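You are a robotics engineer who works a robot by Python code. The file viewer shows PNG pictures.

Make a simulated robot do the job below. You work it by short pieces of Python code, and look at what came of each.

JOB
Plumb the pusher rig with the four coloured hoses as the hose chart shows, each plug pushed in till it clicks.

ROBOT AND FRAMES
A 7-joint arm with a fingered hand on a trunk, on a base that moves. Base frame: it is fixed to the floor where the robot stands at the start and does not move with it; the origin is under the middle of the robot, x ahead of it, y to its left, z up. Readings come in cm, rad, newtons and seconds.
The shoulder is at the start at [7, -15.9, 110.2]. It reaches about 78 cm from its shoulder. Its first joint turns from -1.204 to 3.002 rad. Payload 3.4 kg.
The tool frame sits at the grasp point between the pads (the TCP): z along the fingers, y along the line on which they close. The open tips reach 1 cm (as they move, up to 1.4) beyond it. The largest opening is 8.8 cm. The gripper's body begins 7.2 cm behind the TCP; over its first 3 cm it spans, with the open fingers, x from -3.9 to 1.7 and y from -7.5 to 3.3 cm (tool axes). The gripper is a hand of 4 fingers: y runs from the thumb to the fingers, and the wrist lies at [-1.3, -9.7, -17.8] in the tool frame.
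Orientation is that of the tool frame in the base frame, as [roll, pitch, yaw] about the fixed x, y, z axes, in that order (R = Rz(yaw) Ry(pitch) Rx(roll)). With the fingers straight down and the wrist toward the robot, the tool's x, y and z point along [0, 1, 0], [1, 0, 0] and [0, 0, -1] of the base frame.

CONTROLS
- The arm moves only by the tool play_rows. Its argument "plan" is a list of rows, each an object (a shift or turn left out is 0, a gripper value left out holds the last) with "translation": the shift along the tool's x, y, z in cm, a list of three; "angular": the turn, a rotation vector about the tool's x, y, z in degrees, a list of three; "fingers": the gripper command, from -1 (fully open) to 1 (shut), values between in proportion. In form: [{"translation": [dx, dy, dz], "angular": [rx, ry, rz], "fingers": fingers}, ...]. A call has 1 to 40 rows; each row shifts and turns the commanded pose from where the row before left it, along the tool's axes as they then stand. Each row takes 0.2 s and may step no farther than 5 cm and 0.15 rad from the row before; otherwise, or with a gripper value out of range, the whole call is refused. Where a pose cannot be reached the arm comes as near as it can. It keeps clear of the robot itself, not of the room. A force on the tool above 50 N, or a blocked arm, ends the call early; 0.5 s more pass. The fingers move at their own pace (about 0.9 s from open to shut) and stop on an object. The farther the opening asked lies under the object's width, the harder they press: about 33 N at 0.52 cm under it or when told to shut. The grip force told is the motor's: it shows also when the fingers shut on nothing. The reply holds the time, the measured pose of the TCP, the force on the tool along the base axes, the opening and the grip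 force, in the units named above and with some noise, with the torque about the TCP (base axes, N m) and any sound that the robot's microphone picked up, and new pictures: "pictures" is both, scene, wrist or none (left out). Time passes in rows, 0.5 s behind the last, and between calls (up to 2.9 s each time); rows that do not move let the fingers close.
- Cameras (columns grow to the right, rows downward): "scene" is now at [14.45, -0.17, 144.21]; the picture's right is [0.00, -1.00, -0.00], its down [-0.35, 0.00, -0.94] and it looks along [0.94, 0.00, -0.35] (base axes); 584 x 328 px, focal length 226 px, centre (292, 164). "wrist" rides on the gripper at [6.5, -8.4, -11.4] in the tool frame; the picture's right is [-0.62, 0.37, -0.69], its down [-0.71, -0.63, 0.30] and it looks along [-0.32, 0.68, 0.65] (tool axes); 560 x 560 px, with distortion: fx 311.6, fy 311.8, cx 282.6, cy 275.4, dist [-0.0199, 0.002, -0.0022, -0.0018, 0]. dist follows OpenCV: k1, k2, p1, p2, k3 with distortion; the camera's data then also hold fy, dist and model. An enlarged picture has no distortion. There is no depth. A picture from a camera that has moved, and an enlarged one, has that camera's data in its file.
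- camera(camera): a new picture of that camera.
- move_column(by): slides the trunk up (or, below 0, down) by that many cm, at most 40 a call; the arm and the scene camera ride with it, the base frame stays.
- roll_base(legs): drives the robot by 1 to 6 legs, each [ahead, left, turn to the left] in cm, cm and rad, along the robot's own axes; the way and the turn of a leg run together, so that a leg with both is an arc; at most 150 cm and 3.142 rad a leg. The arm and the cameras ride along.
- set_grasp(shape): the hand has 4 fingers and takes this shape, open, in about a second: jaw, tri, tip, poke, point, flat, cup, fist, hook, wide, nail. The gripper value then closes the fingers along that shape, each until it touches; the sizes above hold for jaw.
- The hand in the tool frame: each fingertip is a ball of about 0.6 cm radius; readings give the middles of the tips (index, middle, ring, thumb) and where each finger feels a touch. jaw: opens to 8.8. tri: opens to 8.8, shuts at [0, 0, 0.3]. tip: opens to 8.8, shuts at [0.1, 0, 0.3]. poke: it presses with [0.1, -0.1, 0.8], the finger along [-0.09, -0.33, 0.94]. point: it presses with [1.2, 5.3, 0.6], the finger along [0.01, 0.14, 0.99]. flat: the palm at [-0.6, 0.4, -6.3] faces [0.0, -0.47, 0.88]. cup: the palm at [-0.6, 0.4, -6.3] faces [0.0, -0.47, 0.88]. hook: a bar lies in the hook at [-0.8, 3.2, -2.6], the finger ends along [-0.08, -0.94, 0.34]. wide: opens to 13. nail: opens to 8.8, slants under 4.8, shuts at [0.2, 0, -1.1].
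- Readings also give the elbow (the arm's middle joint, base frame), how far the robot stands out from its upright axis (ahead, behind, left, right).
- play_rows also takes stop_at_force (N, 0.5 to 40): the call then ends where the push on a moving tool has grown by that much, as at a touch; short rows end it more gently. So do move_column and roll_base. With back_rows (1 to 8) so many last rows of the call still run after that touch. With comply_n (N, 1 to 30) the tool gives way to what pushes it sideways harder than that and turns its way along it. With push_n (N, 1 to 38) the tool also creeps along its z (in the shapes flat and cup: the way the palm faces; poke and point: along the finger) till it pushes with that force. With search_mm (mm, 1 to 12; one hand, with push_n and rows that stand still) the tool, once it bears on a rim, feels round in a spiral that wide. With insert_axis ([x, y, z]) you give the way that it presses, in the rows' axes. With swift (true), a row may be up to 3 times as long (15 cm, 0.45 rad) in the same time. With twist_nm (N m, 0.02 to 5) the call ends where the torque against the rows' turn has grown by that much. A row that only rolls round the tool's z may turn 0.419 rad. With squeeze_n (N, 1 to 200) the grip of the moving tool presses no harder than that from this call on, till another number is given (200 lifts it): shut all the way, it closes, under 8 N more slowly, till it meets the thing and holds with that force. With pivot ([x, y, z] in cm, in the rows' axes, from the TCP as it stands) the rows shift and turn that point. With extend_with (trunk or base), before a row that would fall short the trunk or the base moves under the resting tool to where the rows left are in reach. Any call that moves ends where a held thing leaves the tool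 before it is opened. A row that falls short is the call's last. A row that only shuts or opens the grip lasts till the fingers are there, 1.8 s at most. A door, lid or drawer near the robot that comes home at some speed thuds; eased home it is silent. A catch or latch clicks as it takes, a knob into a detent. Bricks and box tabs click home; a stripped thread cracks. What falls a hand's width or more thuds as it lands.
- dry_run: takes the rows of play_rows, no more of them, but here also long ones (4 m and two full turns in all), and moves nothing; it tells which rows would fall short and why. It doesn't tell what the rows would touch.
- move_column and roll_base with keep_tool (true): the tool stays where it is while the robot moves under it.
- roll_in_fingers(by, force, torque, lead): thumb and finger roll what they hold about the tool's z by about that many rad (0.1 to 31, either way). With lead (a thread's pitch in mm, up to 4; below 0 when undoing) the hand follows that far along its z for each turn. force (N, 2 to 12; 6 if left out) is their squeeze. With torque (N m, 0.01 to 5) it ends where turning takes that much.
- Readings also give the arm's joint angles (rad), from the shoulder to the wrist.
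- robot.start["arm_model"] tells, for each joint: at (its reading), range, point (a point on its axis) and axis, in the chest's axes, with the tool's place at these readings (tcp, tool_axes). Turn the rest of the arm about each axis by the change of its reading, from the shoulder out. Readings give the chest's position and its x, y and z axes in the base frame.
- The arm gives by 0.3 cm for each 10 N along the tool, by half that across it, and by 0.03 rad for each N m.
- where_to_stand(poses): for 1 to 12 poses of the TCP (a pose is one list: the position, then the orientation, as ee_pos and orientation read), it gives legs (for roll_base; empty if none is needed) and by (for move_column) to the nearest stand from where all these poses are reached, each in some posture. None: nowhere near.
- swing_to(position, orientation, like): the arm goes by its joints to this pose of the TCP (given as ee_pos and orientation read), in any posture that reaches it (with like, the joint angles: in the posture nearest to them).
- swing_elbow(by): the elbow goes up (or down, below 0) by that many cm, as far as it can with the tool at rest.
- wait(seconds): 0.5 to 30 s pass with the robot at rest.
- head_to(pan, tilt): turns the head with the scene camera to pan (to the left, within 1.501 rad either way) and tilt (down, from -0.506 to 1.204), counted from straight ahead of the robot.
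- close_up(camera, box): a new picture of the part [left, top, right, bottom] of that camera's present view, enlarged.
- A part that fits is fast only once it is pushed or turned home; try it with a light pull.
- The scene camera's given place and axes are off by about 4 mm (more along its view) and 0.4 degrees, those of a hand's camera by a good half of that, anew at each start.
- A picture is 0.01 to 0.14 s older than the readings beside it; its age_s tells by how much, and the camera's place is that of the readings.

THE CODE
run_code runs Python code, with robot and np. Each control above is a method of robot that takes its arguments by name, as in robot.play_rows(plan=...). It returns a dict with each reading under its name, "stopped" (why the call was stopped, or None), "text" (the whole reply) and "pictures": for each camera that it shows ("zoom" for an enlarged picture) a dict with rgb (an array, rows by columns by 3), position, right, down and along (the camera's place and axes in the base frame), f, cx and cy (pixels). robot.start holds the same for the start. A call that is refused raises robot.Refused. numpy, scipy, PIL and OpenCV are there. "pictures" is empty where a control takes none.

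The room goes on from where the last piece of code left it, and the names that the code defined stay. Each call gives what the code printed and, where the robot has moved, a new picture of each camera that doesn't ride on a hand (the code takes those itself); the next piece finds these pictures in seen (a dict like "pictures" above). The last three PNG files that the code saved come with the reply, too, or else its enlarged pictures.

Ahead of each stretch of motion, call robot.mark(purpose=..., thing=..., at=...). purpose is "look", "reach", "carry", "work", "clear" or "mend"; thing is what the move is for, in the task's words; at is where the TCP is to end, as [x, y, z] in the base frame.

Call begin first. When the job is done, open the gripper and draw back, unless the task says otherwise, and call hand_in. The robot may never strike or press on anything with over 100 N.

Request:
begin()

```text
The code runs in /workdir/runs/start0.
time_s: 0.0
ee_pos: [43.12, -41.49, 112.85]
orientation: [3.141, -0.002, 1.571]
ft_force: [-0.8, -0.8, 0.4]
moment: [0.01, 0.01, -0.02]
opening: 8.75
grip_force: 0.0
shape: jaw
fingertips: [[0.51, 4.89, 0.16], [-0.85, 4.98, 0.25], [-2.29, 4.99, 0.05], [0.01, -5.05, 0.12]]
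joint angles: [2.96, 0.129, -0.806, 1.662, 0.653, -0.888, -1.129]
elbow: [13.79, -21.65, 137.03]
trunk travel left (down, up): [-72.5, 11.5]
robot x, y, heading: [-0.23, 0.2, 0.001]
stands out: [49.5, 22.5, 22.2, 47.9]
chest position: [0.05, -0.29, 110.11]
chest axes: [[1.0, 0.0, -0.0002], [0.0, 1.0, 0.0014], [0.0002, -0.0014, 1.0]]
head pan, tilt: [0.003, 0.361]
at 0 s; pictures: scene
```

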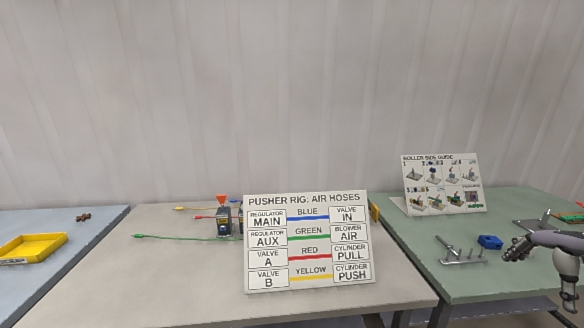

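```python
import numpy as np, json
from PIL import Image
print({k:(v if k!='pictures' else list(v.keys())) for k,v in robot.start.items()})
p=robot.start['pictures']['scene']
print({k:v for k,v in p.items() if k!='rgb'})
r=robot.close_up(camera='scene',box=[230,180,390,300])
Image.fromarray(r['pictures']['zoom']['rgb']).save('a.png')
r=robot.close_up(camera='scene',box=[120,170,280,260])
Image.fromarray(r['pictures']['zoom']['rgb']).save('b.png')
r=robot.camera(camera='wrist')
Image.fromarray(r['pictures']['wrist']['rgb']).save('c.png')
print(r['text'])
```

```text
{'stopped': None, 'text': 'time_s: 0.0\nee_pos: [43.12, -41.49, 112.85]\norientation: [3.141, -0.002, 1.571]\nft_force: [-0.8, -0.8, 0.4]\nmoment: [0.01, 0.01, -0.02]\nopening: 8.75\ngrip_force: 0.0\nshape: jaw\nfingertips: [[0.51, 4.89, 0.16], [-0.85, 4.98, 0.25], [-2.29, 4.99, 0.05], [0.01, -5.05, 0.12]]\njoint angles: [2.96, 0.129, -0.806, 1.662, 0.653, -0.888, -1.129]\nelbow: [13.79, -21.65, 137.03]\ntrunk travel left (down, up): [-72.5, 11.5]\nrobot x, y, heading: [-0.23, 0.2, 0.001]\nstands out: [49.5, 22.5, 22.2, 47.9]\nchest position: [0.05, -0.29, 110.11]\nchest axes: [[1.0, 0.0, -0.0002], [0.0, 1.0, 0.0014], [0.0002, -0.0014, 1.0]]\nhead pan, tilt: [0.003, 0.361]', 'time_s': 0.0, 'ee_pos': [43.12, -41.49, 112.85], 'orientation': [3.141, -0.002, 1.571], 'ft_force': [-0.8, -0.8, 0.4], 'moment': [0.01, 0.01, -0.02], 'opening': 8.75, 'grip_force': 0.0, 'shape': 'jaw', 'fingertips': [[0.51, 4.89, 0.16], [-0.85, 4.98, 0.25], [-2.29, 4.99, 0.05], [0.01, -5.05, 0.12]], 'joint angles': [2.96, 0.129, -0.806, 1.662, 0.653, -0.888, -1.129], 'elbow': [13.79, -21.65, 137.03], 'trunk travel left (down, up)': [-72.5, 11.5], 'robot x, y, heading': [-0.23, 0.2, 0.001], 'stands out': [49.5, 22.5, 22.2, 47.9], 'chest position':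 [0.05, -0.29, 110.11], 'chest axes': [[1.0, 0.0, -0.0002], [0.0, 1.0, 0.0014], [0.0002, -0.0014, 1.0]], 'head pan, tilt': [0.003, 0.361], 'pictures': ['scene', 'wrist'], 'arm_model': {'at': [2.96043, 0.12968, -0.80721, 1.66225, 0.65223, -0.8875, -1.12958], 'range': [[-1.15192, 2.96706], [-0.40143, 2.56563], [-2.56563, 2.56563], [0.03491, 2.51327], [-2.86234, 2.86234], [-2.00713, 2.00713], [-3.00197, 3.00197]], 'point': [[6.98, -9.06, 0.04], [6.98, -15.73, 0.05], [8.48, -16.8, 8.24], [13.87, -21.35, 26.72], [20.57, -28.47, 26.6], [33.38, -42.42, 20.57], [36.69, -42.43, 16.18]], 'axis': [[0.0, -1.0, 0.0014], [0.9837, -0.0002, -0.18], [0.1784, -0.128, 0.9756], [0.7266, 0.6857, -0.0429], [0.6444, -0.7019, -0.3036], [-0.7221, -0.4279, -0.5435], [0.6019, -0.0014, -0.7986]], 'slides': [False, False, False, False, False, False, False], 'tcp': [43.07, -41.19, 2.78], 'tool_axes': [[0.0001, 1.0, -0.0017], [1.0, -0.0001, 0.0001], [0.0001, -0.0017, -1.0]]}}
{'position': array([ 14.45,  -0.17, 144.21]), 'right': array([ 0.0028, -1.    , -0.0014]), 'down': array([-3.538e-01,  3.000e-04, -9.353e-01]), 'along': array([ 0.9353,  0.0031, -0.3538]), 'f': 226.3, 'cx': 292.0, 'cy': 164.0, 'age_s': 0.016}
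taken
at 0 s; pictures: a.png, b.png, c.png
```

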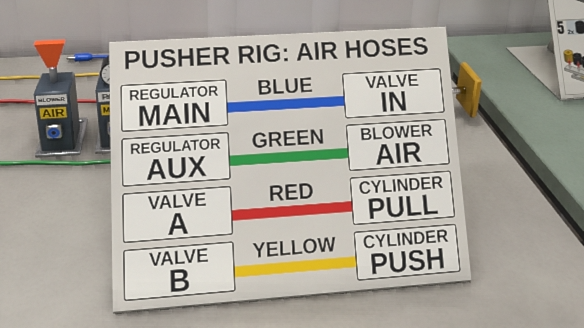

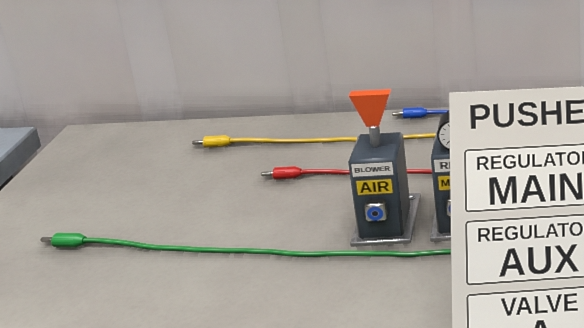

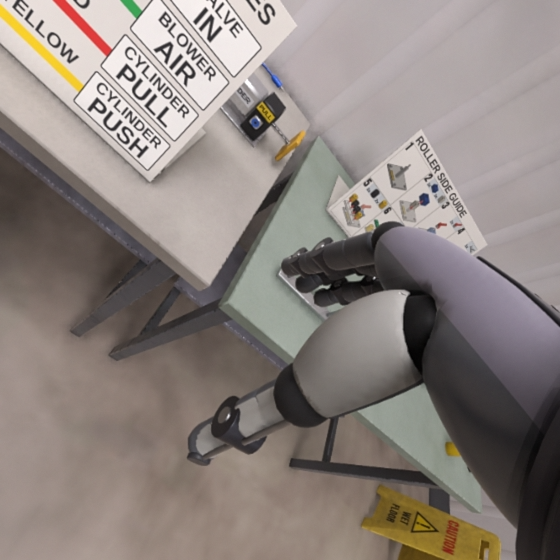

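```python
import cv2
from scipy.spatial.transform import Rotation as Rot
def ray(p,u,v):
    if 'dist' in p and p['dist'] is not None and np.any(np.array(p['dist'])!=0):
        K=np.array([[p['f'],0,p['cx']],[0,p.get('fy',p['f']),p['cy']],[0,0,1]])
        x,y=cv2.undistortPoints(np.array([[[u,v]]],float),K,np.array(p['dist'],float))[0,0]
    else:
        x=(u-p['cx'])/p['f']; y=(v-p['cy'])/p.get('fy',p['f'])
    d=np.array(p['along'])+x*np.array(p['right'])+y*np.array(p['down'])
    return np.array(p['position'],float), d/np.linalg.norm(d)
def onz(p,u,v,z):
    o,d=ray(p,u,v); return o+d*(z-o[2])/d[2]
def tri(obs):
    A=np.zeros((3,3));b=np.zeros(3);R=[]
    for p,u,v in obs:
        o,d=ray(p,u,v);M=np.eye(3)-np.outer(d,d);A+=M;b+=M@o;R.append((o,M))
    X=np.linalg.solve(A,b)
    return X,[round(float(np.linalg.norm(M@(X-o))),2) for o,M in R]
def proj(p,X):
    X=np.array(X,float)-np.array(p['position'])
    x=X@p['right'];y=X@p['down'];z=X@p['along']
    x/=z;y/=z
    if 'dist' in p and p['dist'] is not None:
        k1,k2,p1,p2,k3=p['dist'];r2=x*x+y*y;s=1+k1*r2+k2*r2*r2+k3*r2**3
        x,y=x*s+2*p1*x*y+p2*(r2+2*x*x), y*s+p1*(r2+2*y*y)+2*p2*x*y
    return np.array([p['cx']+p['f']*x,p['cy']+p.get('fy',p['f'])*y])
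def save(p,name,scale=1):
    im=Image.fromarray(p['rgb'])
    if scale!=1: im=im.resize((int(im.width*scale),int(im.height*scale)),Image.BICUBIC)
    im.save(name)
def zoom(cam,box,name=None,scale=1):
    p=robot.close_up(camera=cam,box=[float(b) for b in box])['pictures']['zoom']
    if name: save(p,name,scale)
    return p
S0=robot.camera(camera='scene')['pictures']['scene']
W0=robot.camera(camera='wrist')['pictures']['wrist']
print({k:v for k,v in W0.items() if k!='rgb'})
print('chart br',tri([(S0,376,286),(W0,151,181)]))
print('chart tr',tri([(S0,367,190),(W0,297,26)]))
print('table fr',tri([(S0,439,299),(W0,203,290)]))
save(S0,'a.png',2.5)
z=zoom('wrist',[200,40,340,180],'b.png')
z=zoom('scene',[330,170,490,260],'c.png')
```

```text
{'position': array([ 34.64, -35.1 , 124.32]), 'right': array([ 0.3682, -0.6197,  0.6931]), 'down': array([-0.6301, -0.7146, -0.3041]), 'along': array([ 0.6837, -0.3247, -0.6536]), 'f': 311.6, 'cx': 282.6, 'cy': 275.4, 'fy': 311.8, 'dist': array([-0.0199,  0.002 , -0.0022, -0.0018,  0.    ]), 'model': 'radial', 'age_s': 0.02}
chart br (array([ 70.19674784, -27.40820319,  81.02496466]), [0.66, 0.66])
chart tr (array([ 84.35356378, -25.86527072, 108.53546804]), [0.35, 0.35])
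table fr (array([ 64.67113336, -45.48834627,  80.110328  ]), [0.63, 0.63])
at 0 s; pictures: a.png, b.png, c.png
```

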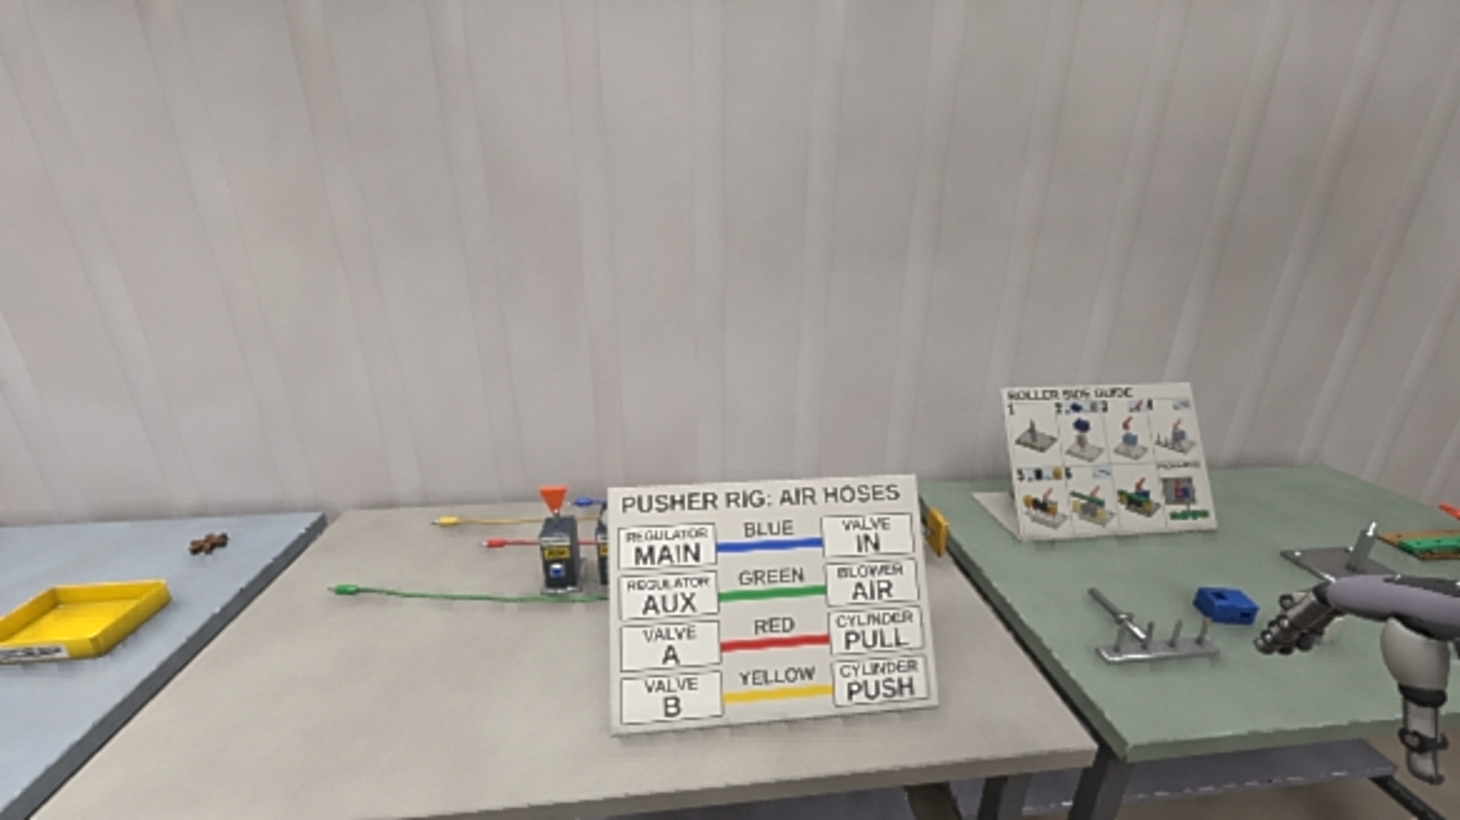

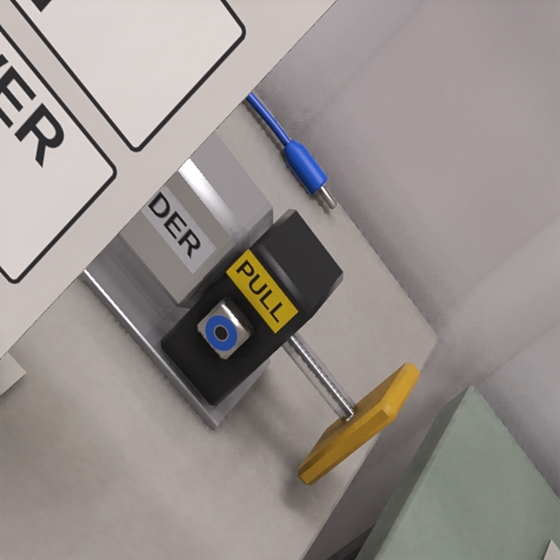

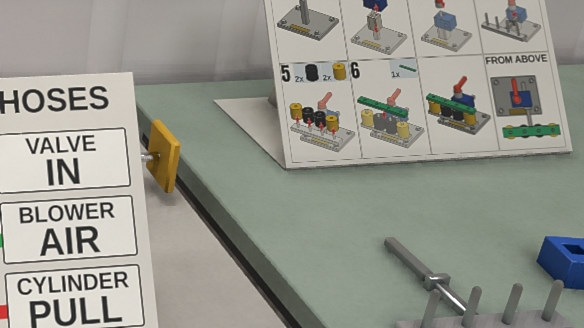

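```python
for n,(u,v) in dict(fr=(1094,750),fl=(340,820),left=(35,820),bl=(328,511),green=(345,590),red=(494,544),yellow=(447,522),blue=(584,503),blowerbase=(562,594),chart_bl=(612,737),chart_br=(940,706),greenmid=(560,600)).items():
    print(n,onz(S0,u/2.5,v/2.5,80.3).round(1))
print('blue R',onz(W0,200+305/4,40+165/4,81))
print('PULL base',onz(W0,200+215/4,40+428/4,80.3))
print('table br',onz(W0,200+438/4,40+340/4,80.3))
print('pusher',tri([(S0,330+163*160/584,170+155*160/584),(W0,200+360/4,40+422/4)]))
print(tri([(S0,330+170*160/584,170+193*160/584),(W0,200+307/4,40+484/4)]))
```

```text
fr [ 65.  -44.8  80.3]
fl [56.4 42.8 80.3]
left [56.4 76.3 80.3]
bl [121.4  87.6  80.3]
green [95.1 67.  80.3]
red [109.   46.6  80.3]
yellow [117.   59.6  80.3]
blue [124.9  32.7  80.3]
blowerbase [94.1 29.  80.3]
chart_bl [66.6 15.  80.3]
chart_br [ 71.4 -28.   80.3]
greenmid [92.5 28.9 80.3]
blue R [131.75420041 -22.94099847  81.        ]
PULL base [102.20998133 -33.09788775  80.3       ]
table br [135.25646278 -38.38564772  80.3       ]
pusher (array([104.44590117, -38.06097537,  86.63542959]), [0.37, 0.37])
(array([102.55493572, -38.83515901,  82.34258186]), [0.42, 0.42])
at 0 s; pictures: none, as the robot has not moved
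```

```python
z=zoom('wrist',[0,100,300,400],'a.png',1.5)
z=zoom('scene',[200,260,460,328],'b.png',1.5)
z=zoom('scene',[170,185,250,245],'c.png',1.5)
print(onz(W0,205,131,80.5))
print('leg feet',onz(W0,76,333,0),onz(W0,113,357,0))
```

```text
[ 91.17262388 -24.80479938  80.5       ]
leg feet [ 68.56625757 -39.87161258   0.        ] [ 69.91353192 -54.58640546   0.        ]
at 0 s; pictures: a.png, b.png, c.png
```

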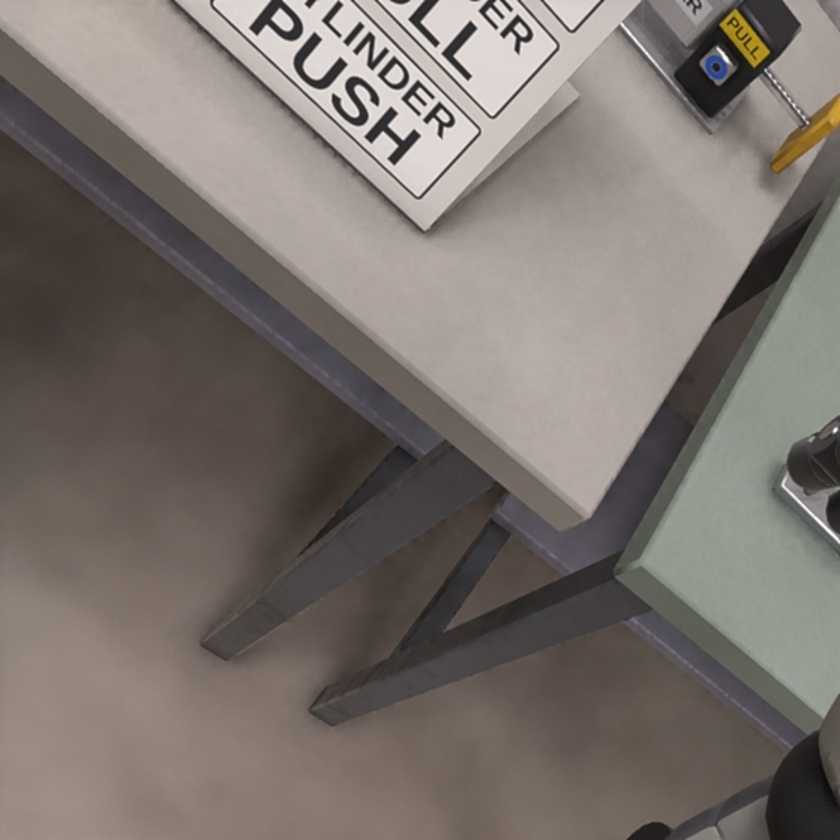

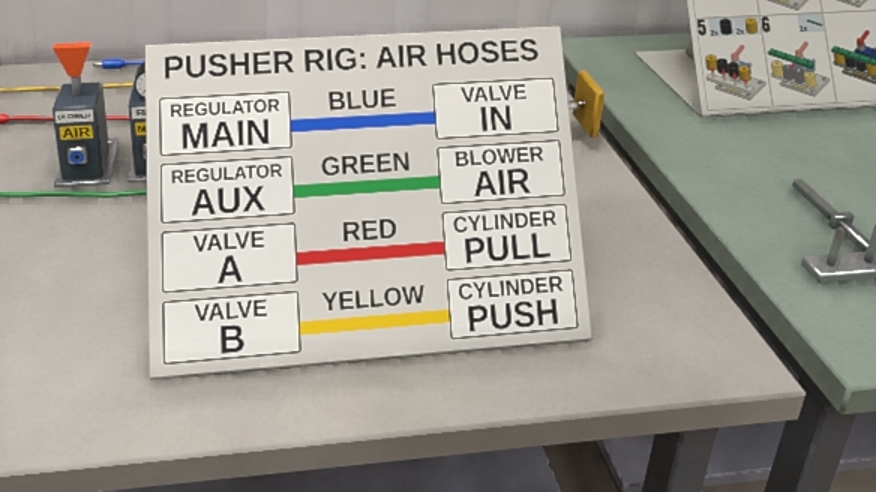

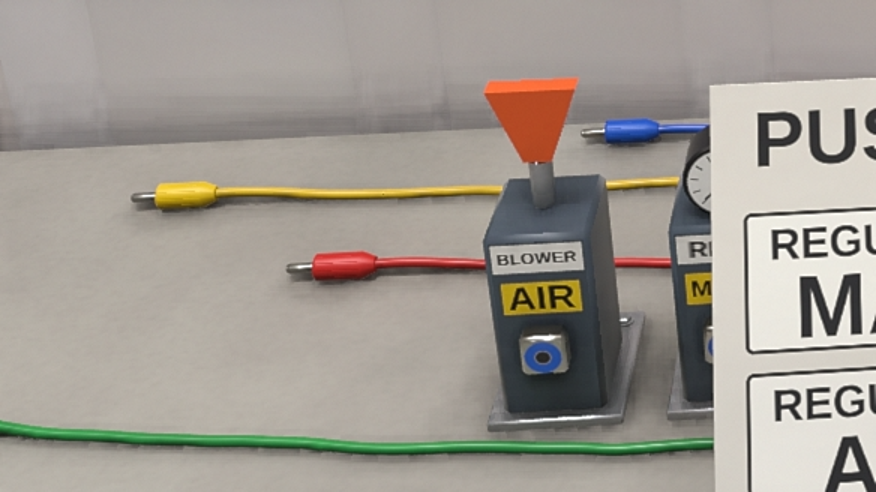

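```python
robot.mark(purpose='look',thing='pusher rig and hoses',at=[43,-41.5,124])
r=robot.move_column(by=11)
r=robot.head_to(pan=0.15,tilt=0.8)
print(r['text'])
S1=r['pictures']['scene']; save(S1,'a.png',2.5)
W1=robot.camera(camera='wrist')['pictures']['wrist']; save(W1,'b.png',1.5)
```

```text
time_s: 3.3
ee_pos: [43.15, -41.54, 123.78]
orientation: [3.141, -0.002, 1.571]
ft_force: [0.6, 0.5, -0.3]
moment: [0.01, 0.01, 0.02]
opening: 8.75
grip_force: 0.1
shape: jaw
fingertips: [[0.51, 4.89, 0.16], [-0.85, 4.98, 0.25], [-2.29, 4.99, 0.05], [0.01, -5.05, 0.12]]
joint angles: [2.964, 0.131, -0.806, 1.658, 0.648, -0.894, -1.124]
elbow: [13.72, -21.51, 147.82]
trunk travel left (down, up): [-83.5, 0.5]
robot x, y, heading: [-0.23, 0.2, 0.001]
stands out: [49.5, 22.5, 22.2, 47.9]
chest position: [-0.07, -0.15, 120.85]
chest axes: [[1.0, 0.0, -0.0002], [0.0, 1.0, 0.0014], [0.0002, -0.0014, 1.0]]
head pan, tilt: [0.152, 0.801]
at 3 s; pictures: scene, a.png, b.png
```

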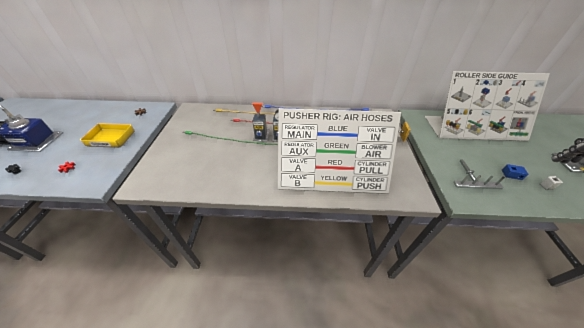

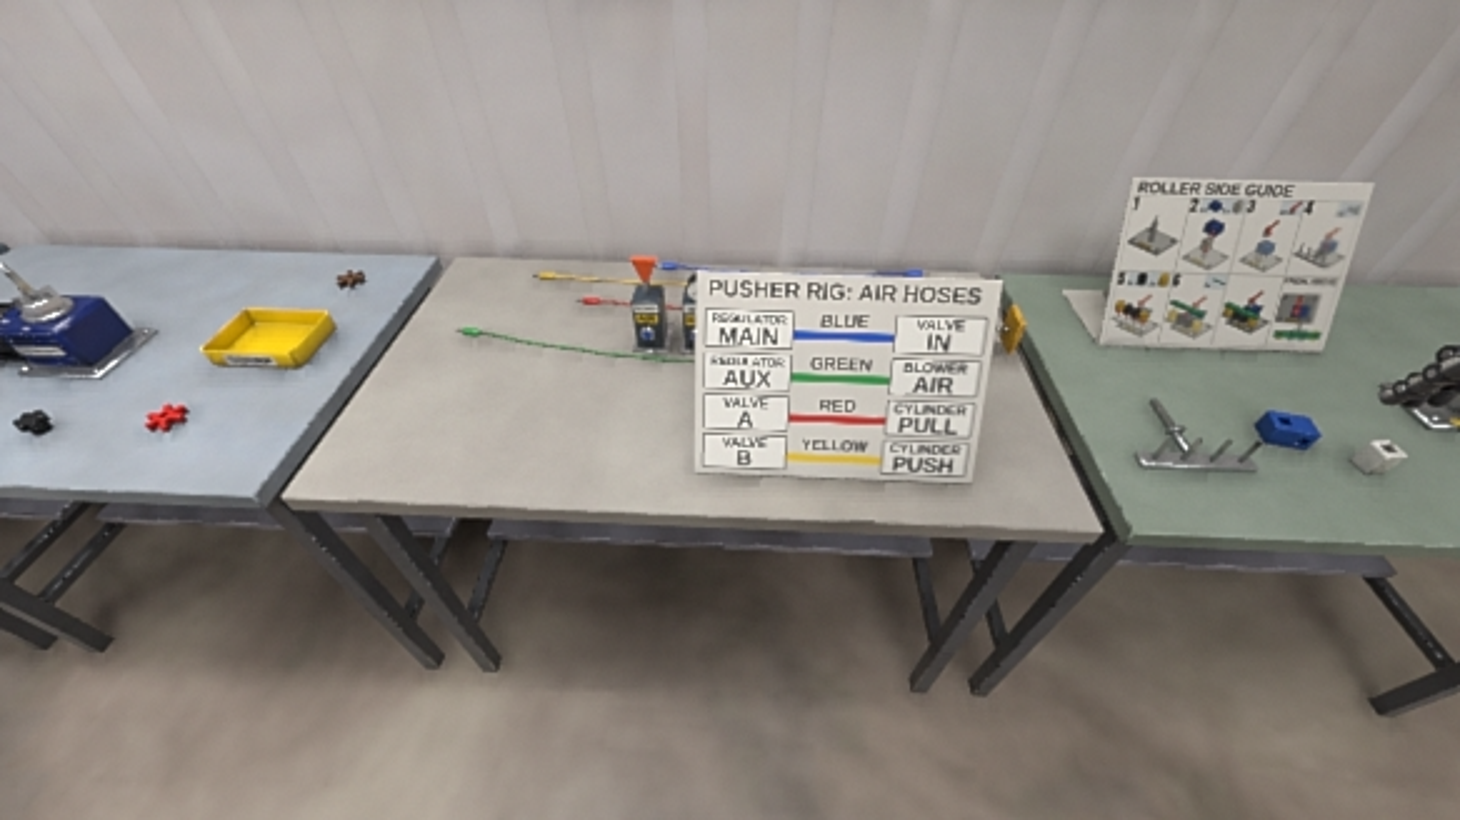

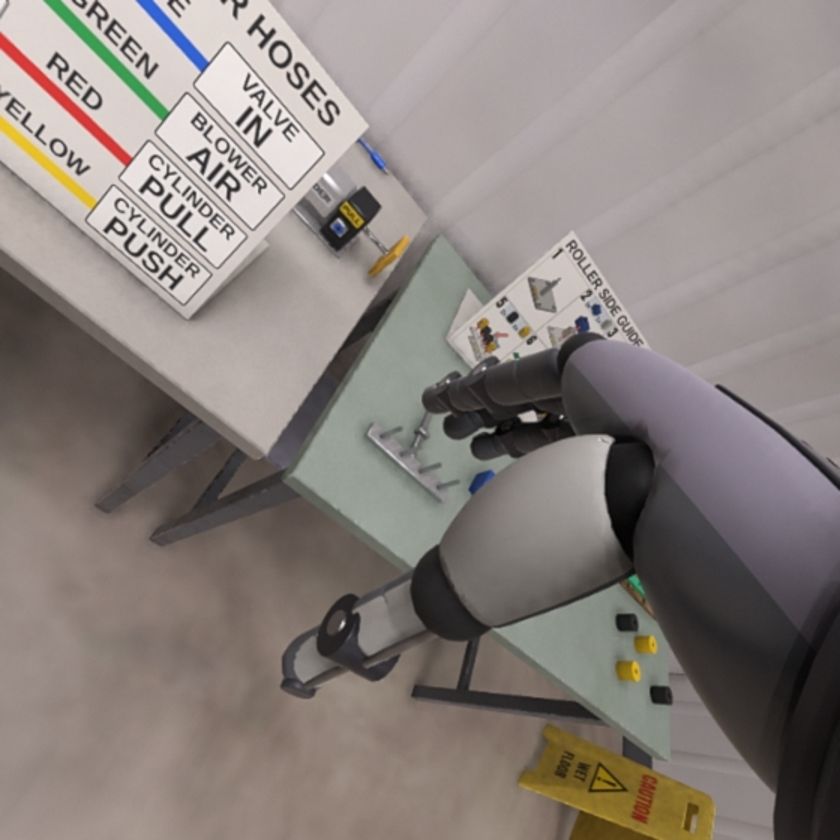

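```python
print({k:v for k,v in S1.items() if k!='rgb'})
P={}
for n,(u,v,z) in dict(fl=(283,497,80),fr=(1103,533,80),bl=(455,258,80),chart_bl=(695,472,80.5),chart_br=(972,482,80.5),legL=(492,671,0),legR=(917,692,0),shelfL=(490,538,22),shelfR=(932,556,22),green=(471,332,81),red=(591,301,81),yellow=(546,276,81),blueL=(670,266,81),blueR=(913,273,81),blowbase=(650,352,80)).items():
    P[n]=onz(S1,u/2.5,v/2.5,z); print(n,P[n].round(1))
d=P['fl']-P['fr'];print(np.degrees(np.arctan2(-d[0],d[1])),np.linalg.norm(d))
print('chart tr',tri([(S0,367,190),(W0,297,26),(S1,1002/2.5,280/2.5),(W1,368/1.5,126/1.5)]))
print('chart tl',tri([(S0,608/2.5,488/2.5),(S1,697/2.5,271/2.5)]))
print('chart br',tri([(S0,376,283),(W0,151,181),(S1,972/2.5,482/2.5),(W1,190/1.5,318/1.5)]))
print('table fr',tri([(S0,1094/2.5,750/2.5),(S1,1103/2.5,533/2.5),(W0,585/2.8,100+518/2.8),(W1,266/1.5,455/1.5)]))
```

```text
{'position': array([ 13.09,   1.02, 151.08]), 'right': array([ 0.1506, -0.9886, -0.0014]), 'down': array([-0.7095, -0.1071, -0.6965]), 'along': array([ 0.6884,  0.1059, -0.7176]), 'f': 226.3, 'cx': 292.0, 'cy': 164.0, 'age_s': 0.039}
fl [52.8 76.1 80. ]
fr [ 64.8 -45.5  80. ]
bl [121.2  83.6  80. ]
chart_bl [66.6 14.8 80.5]
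chart_br [ 71.  -27.9  80.5]
legL [56.4 69.8  0. ]
legR [ 67.6 -37.9  -0. ]
shelfL [81.6 75.  22. ]
shelfR [ 93.5 -38.5  22. ]
green [94.  65.7 81. ]
red [107.8  45.4  81. ]
yellow [115.6  58.5  81. ]
blueL [123.8  31.9  81. ]
blueR [129. -23.  81.]
blowbase [94.5 29.3 80. ]
5.648102488405085 122.22775187092245
chart tr (array([ 84.45951126, -25.78903622, 108.35561699]), [0.21, 0.49, 0.41, 0.11])
chart tl (array([ 77.18090669,  15.29636807, 110.05929329]), [0.03, 0.03])
chart br (array([ 70.24952446, -27.46093561,  81.58289892]), [0.2, 0.26, 0.07, 0.01])
table fr (array([ 65.67916595, -45.90783046,  79.14223259]), [0.36, 0.25, 0.41, 0.4])
at 3 s; pictures: none, as the robot has not moved
```

```python
TH=np.radians(5.65)
RT=Rot.from_euler('z',TH).as_matrix()   # table->base
def T2B(p): return RT@np.array(p,float)
def B2T(p): return RT.T@np.array(p,float)
for n in P: print(n,B2T(P[n]).round(1))
robot.mark(purpose='look',thing='bench and own base',at=[43,-41.5,124])
r=robot.head_to(pan=0.0,tilt=1.1)
S2=r['pictures']['scene']; save(S2,'a.png',2.5)
print({k:v for k,v in S2.items() if k!='rgb'})
```

```text
fl [60.1 70.6 80. ]
fr [ 60.1 -51.6  80. ]
bl [128.8  71.2  80. ]
chart_bl [67.7  8.2 80.5]
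chart_br [ 68.  -34.8  80.5]
legL [63.  63.9  0. ]
legR [ 63.6 -44.4  -0. ]
shelfL [88.6 66.6 22. ]
shelfR [ 89.2 -47.5  22. ]
green [100.1  56.1  81. ]
red [111.8  34.6  81. ]
yellow [120.8  46.8  81. ]
blueL [126.3  19.6  81. ]
blueR [126.1 -35.5  81. ]
blowbase [96.9 19.8 80. ]
{'position': array([ 11.4 ,  -0.21, 148.89]), 'right': array([-2.0e-04, -1.0e+00, -1.4e-03]), 'down': array([-8.909e-01,  8.000e-04, -4.542e-01]), 'along': array([ 0.4542,  0.0011, -0.8909]), 'f': 226.3, 'cx': 292.0, 'cy': 164.0, 'age_s': 0.039}
at 4 s; pictures: scene, a.png
```

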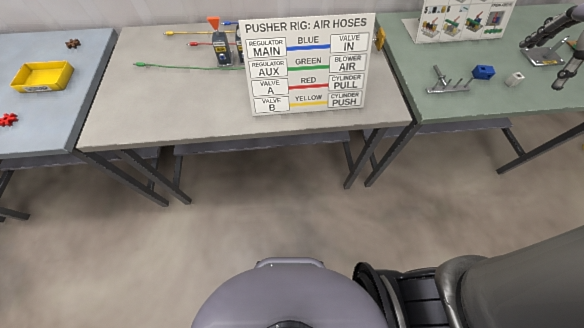

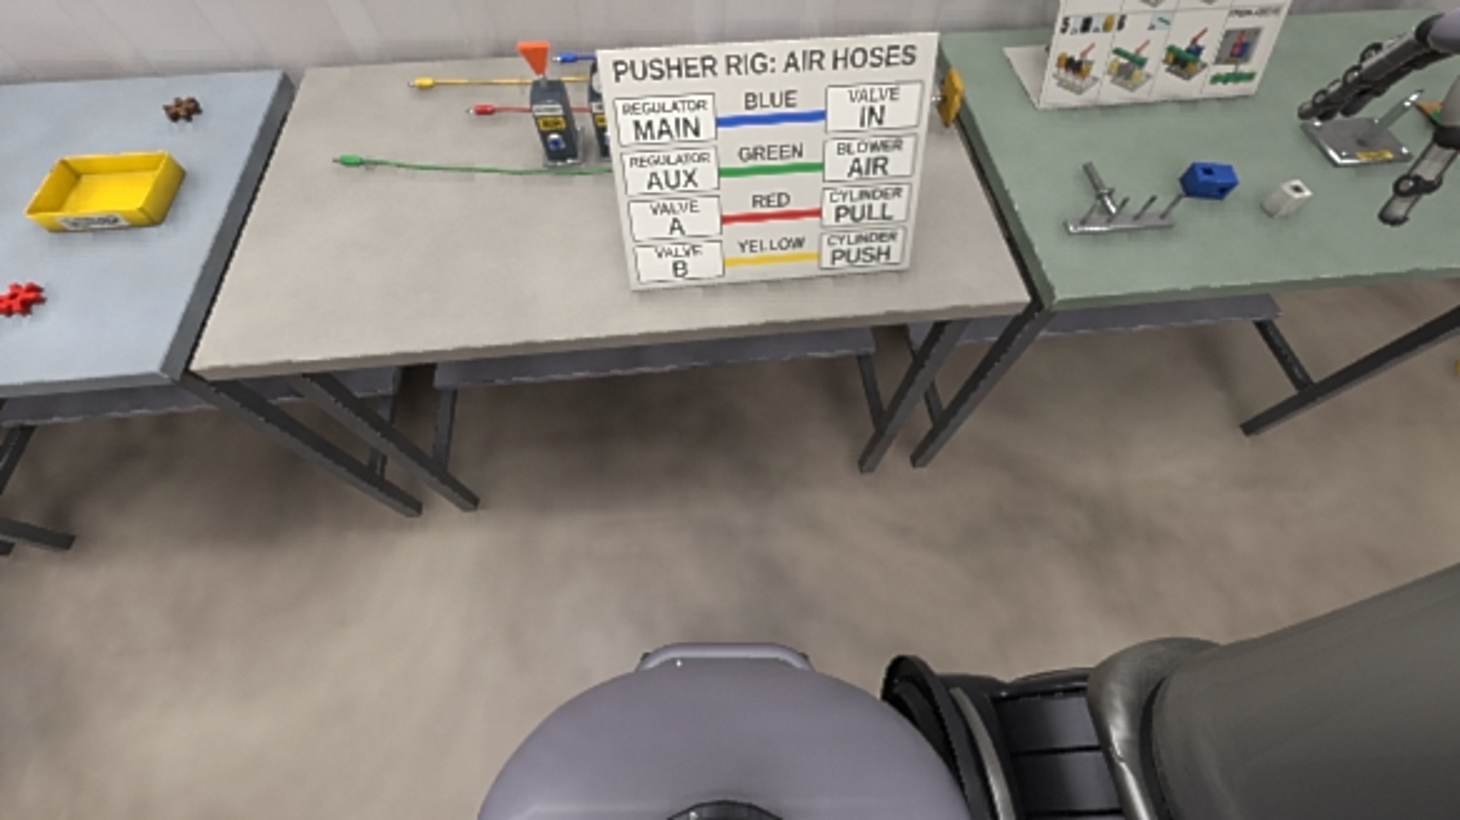

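```python
AM=robot.start['arm_model']
Q0=np.array(AM['at']);RNG=np.array(AM['range']);PT=np.array(AM['point']);AX=np.array(AM['axis']);AX/=np.linalg.norm(AX,axis=1)[:,None]
TCP0=np.array(AM['tcp']);RT0=np.array(AM['tool_axes']).T
def rotm(a,t):
    K=np.array([[0,-a[2],a[1]],[a[2],0,-a[0]],[-a[1],a[0],0]])
    return np.eye(3)+np.sin(t)*K+(1-np.cos(t))*K@K
def fk(q):
    R=np.eye(3);t=np.zeros(3);pts=[];axs=[]
    for i in range(7):
        pts.append(R@PT[i]+t);axs.append(R@AX[i])
        Ri=rotm(AX[i],q[i]-Q0[i]);ti=PT[i]-Ri@PT[i]
        t=R@ti+t;R=R@Ri
    return R@TCP0+t,R@RT0,np.array(pts),np.array(axs)
def rpy(R): return [float(a) for a in Rot.from_matrix(R).as_euler('xyz')]
def Rof(o): return Rot.from_euler('xyz',o).as_matrix()
def Raxes(y,z):
    z=np.array(z,float);z/=np.linalg.norm(z);y=np.array(y,float);y-=z*(y@z);y/=np.linalg.norm(y)
    return np.column_stack([np.cross(y,z),y,z])
Rdown=Raxes([1,0,0],[0,0,-1])
def poseT(p,R): return [float(a) for a in T2B(p)]+rpy(RT@R)
for n,p,R in [('blueL',[126.2,19.6,81.2],Rdown),('blueR',[126.2,-35.5,81.2],Rdown),('far',[135,0,81.2],Rdown),('far2',[145,0,81.2],Rdown),('green',[100,56,81.2],Rdown),('AIR',[91,20,85],Raxes([0,1,0],[0,0,-1]))]:
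    w=robot.where_to_stand(poses=[poseT(p,R)])
    print(n,w['text'] if isinstance(w,dict) else w)
print(fk(np.zeros(7))[2].round(1),fk(np.zeros(7))[3].round(2),fk(np.zeros(7))[0],fk(np.zeros(7))[1].round(2))
```

```text
blueL legs: [[52.5, 30.0, 0.0], [0.0, 0.0, 0.524]]
by: -20.0
blueR legs: [[60.0, -15.0, 0.0], [0.0, 0.0, 0.262]]
by: -10.0
far legs: None
by: None
far2 legs: None
by: None
green legs: [[45.0, 37.5, 0.0], [0.0, 0.0, 0.524]]
by: -10.0
AIR legs: [[45.0, 22.5, 0.0]]
by: 0.0
[[  7.   -9.1   0. ]
 [  7.  -15.7   0. ]
 [  7.  -15.7  -8.3]
 [  4.1 -15.8 -27.9]
 [  7.  -15.8 -37.3]
 [  7.  -15.8 -57.1]
 [  7.  -15.8 -62.6]] [[ 0. -1.  0.]
 [-1.  0. -0.]
 [ 0. -0. -1.]
 [ 0.  1. -0.]
 [ 0. -0. -1.]
 [ 0. -1.  0.]
 [ 0. -0. -1.]] [  4.02837866 -14.57691791 -77.18568648] [[-0.   0.8 -0.6]
 [ 1.  -0.  -0. ]
 [-0.  -0.6 -0.8]]
at 4 s; pictures: scene
```

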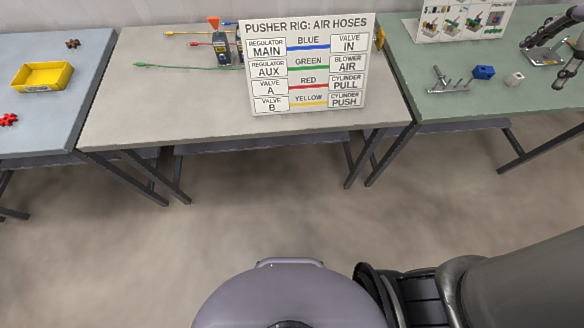

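```python
for n,p,R in [('left',[20,140,81.2],Rdown),('left2',[20,100,81.2],Rdown),('right',[20,-120,81.2],Rdown),('back',[-60,0,81.2],Rdown),('back2',[-100,0,81.2],Rdown),('a',[130,0,81.2],Rdown),('b',[132,0,81.2],Rdown),('c',[126,-52,81.2],Rdown),('d',[120,-60,81.2],Rdown),('e',[120,-70,81.2],Rdown),('f',[120,55,81.2],Rdown),('g',[120,70,81.2],Rdown),('low',[110,0,40],Rdown),('low',[100,0,20],Rdown)]:
    w=robot.where_to_stand(poses=[poseT(p,R)])
    print(n,p,w['legs'],w['by'])
```

```text
left [20, 140, 81.2] [[-22.5, 120.0, 0.0]] 0.0
left2 [20, 100, 81.2] [[-7.5, 82.5, 0.0]] 0.0
right [20, -120, 81.2] [[7.5, -60.0, 0.0]] -10.0
back [-60, 0, 81.2] [[-37.5, 15.0, 0.0]] 0.0
back2 [-100, 0, 81.2] [[-60.0, 0.0, 0.0], [0.0, 0.0, -1.047]] 0.0
a [130, 0, 81.2] [[52.5, 22.5, 0.0], [0.0, 0.0, 0.524]] -20.0
b [132, 0, 81.2] None None
c [126, -52, 81.2] [[60.0, -15.0, 0.0], [0.0, 0.0, 0.262]] -10.0
d [120, -60, 81.2] [[60.0, -15.0, 0.0], [0.0, 0.0, 0.262]] -10.0
e [120, -70, 81.2] [[52.5, -75.0, 0.0], [0.0, 0.0, 1.047]] -20.0
f [120, 55, 81.2] [[45.0, 45.0, 0.0], [0.0, 0.0, 1.047]] -20.0
g [120, 70, 81.2] [[45.0, 112.5, 0.0], [0.0, 0.0, 0.524]] -10.0
low [110, 0, 40] [[45.0, 15.0, 0.0], [0.0, 0.0, 0.262]] -60.0
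low [100, 0, 20] [[45.0, 15.0, 0.0]] -60.0
at 4 s; pictures: scene
```

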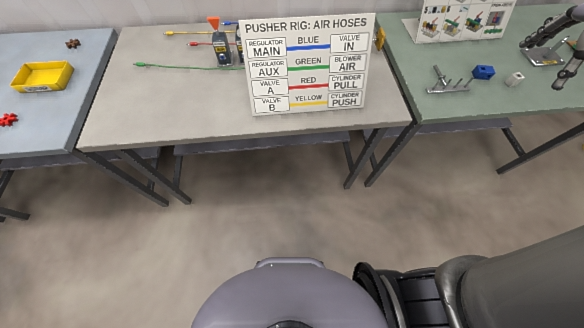

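```python
last=r
def leg_to(u,v,hd,st=None):
    st=st or last
    x,y,h=st['robot x, y, heading']
    tgt=T2B([u,v,0])[:2]; w=(hd+TH)-h
    d=Rot.from_euler('z',-h).as_matrix()[:2,:2]@(tgt-np.array([x,y]))
    if abs(w)>1e-6:
        M=np.array([[np.sin(w)/w,-(1-np.cos(w))/w],[(1-np.cos(w))/w,np.sin(w)/w]]); d=np.linalg.solve(M,d)
    return [float(d[0]),float(d[1]),float(w)]
def base_T(st=None):
    st=st or last
    x,y,h=st['robot x, y, heading']; p=B2T([x,y,0]); return np.array([p[0],p[1],h-TH])
L=leg_to(49,25,0);print(L)
robot.mark(purpose='reach',thing='green hose',at=[94,-7,124])
last=robot.roll_base(legs=[L])
print(last['text']);print(base_T())
S3=robot.camera(camera='scene')['pictures']['scene']; save(S3,'a.png',2.5)
W3=robot.camera(camera='wrist')['pictures']['wrist']; save(W3,'b.png',1.5)
```

```text
[47.960794398405916, 27.160332612047863, 0.09761110273767963]
time_s: 8.1
ee_pos: [94.95, -7.45, 123.92]
orientation: [-3.14, -0.001, 1.667]
ft_force: [0.4, -0.4, -0.4]
moment: [0.03, 0.02, 0.0]
opening: 8.75
grip_force: 0.0
shape: jaw
fingertips: [[0.51, 4.89, 0.16], [-0.85, 4.98, 0.25], [-2.29, 4.99, 0.05], [0.01, -5.05, 0.12]]
joint angles: [2.964, 0.129, -0.806, 1.658, 0.648, -0.894, -1.124]
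elbow: [63.96, 9.53, 147.5]
trunk travel left (down, up): [-83.2, 0.8]
robot x, y, heading: [47.94, 29.2, 0.1]
stands out: [49.5, 25.6, 25.8, 47.9]
chest position: [48.06, 29.5, 120.91]
chest axes: [[0.9955, 0.0952, -0.0004], [-0.0952, 0.9955, 0.0011], [0.0005, -0.0011, 1.0]]
head pan, tilt: [0.0, 1.1]
[5.05818807e+01 2.43383841e+01 1.38889726e-03]
at 8 s; pictures: scene, a.png, b.png
```

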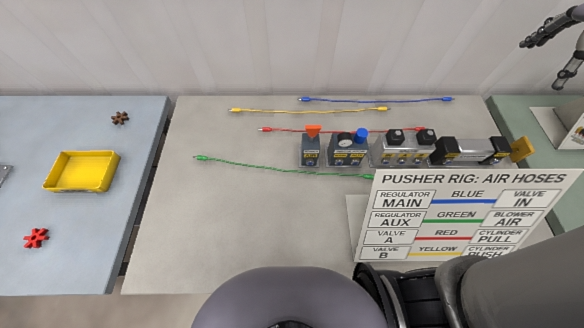

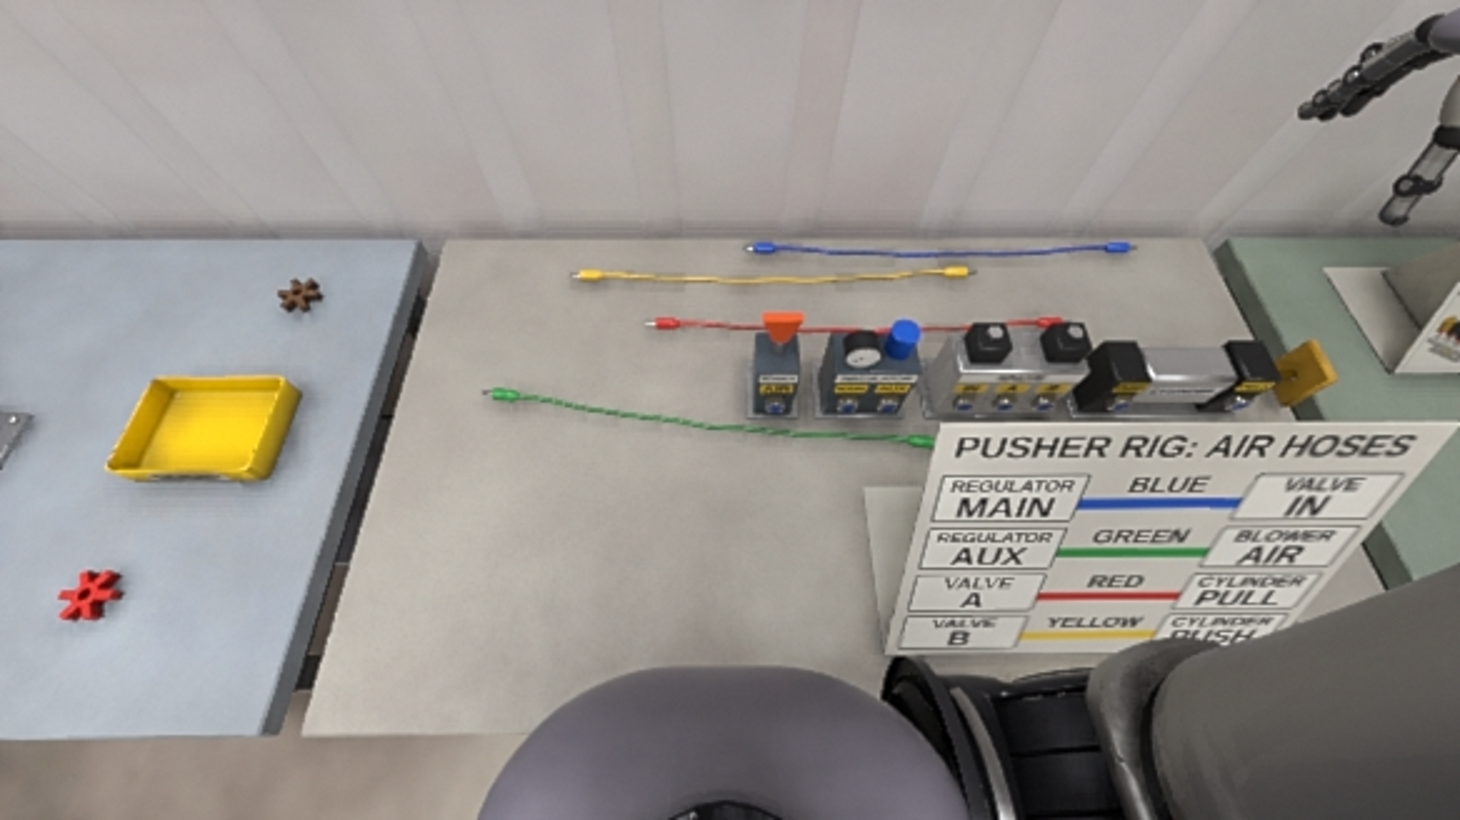

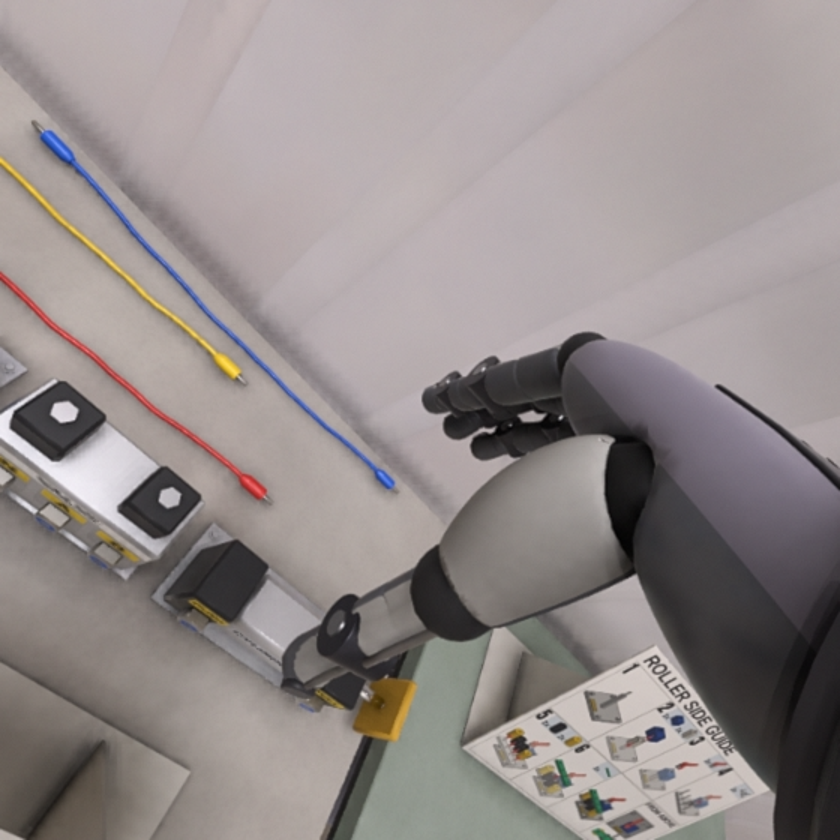

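```python
Z3a=zoom('scene',[292,120,388,174],'a.png',2.4)
Z3b=zoom('scene',[365,120,461,174],'b.png',2.4)
Z3c=zoom('scene',[430,120,526,174],'c.png',2.4)
print({k:v for k,v in Z3a.items() if k!='rgb'},Z3a['rgb'].shape)
```

```text
{'position': array([ 59.35,  30.59, 148.89]), 'right': array([ 0.095 , -0.9955, -0.0011]), 'down': array([-0.8871, -0.0841, -0.4539]), 'along': array([ 0.4517,  0.0441, -0.8911]), 'f': 1374.5, 'cx': 0.4, 'cy': 267.3, 'age_s': 0.036} (328, 584, 3)
at 8 s; pictures: a.png, b.png, c.png
```

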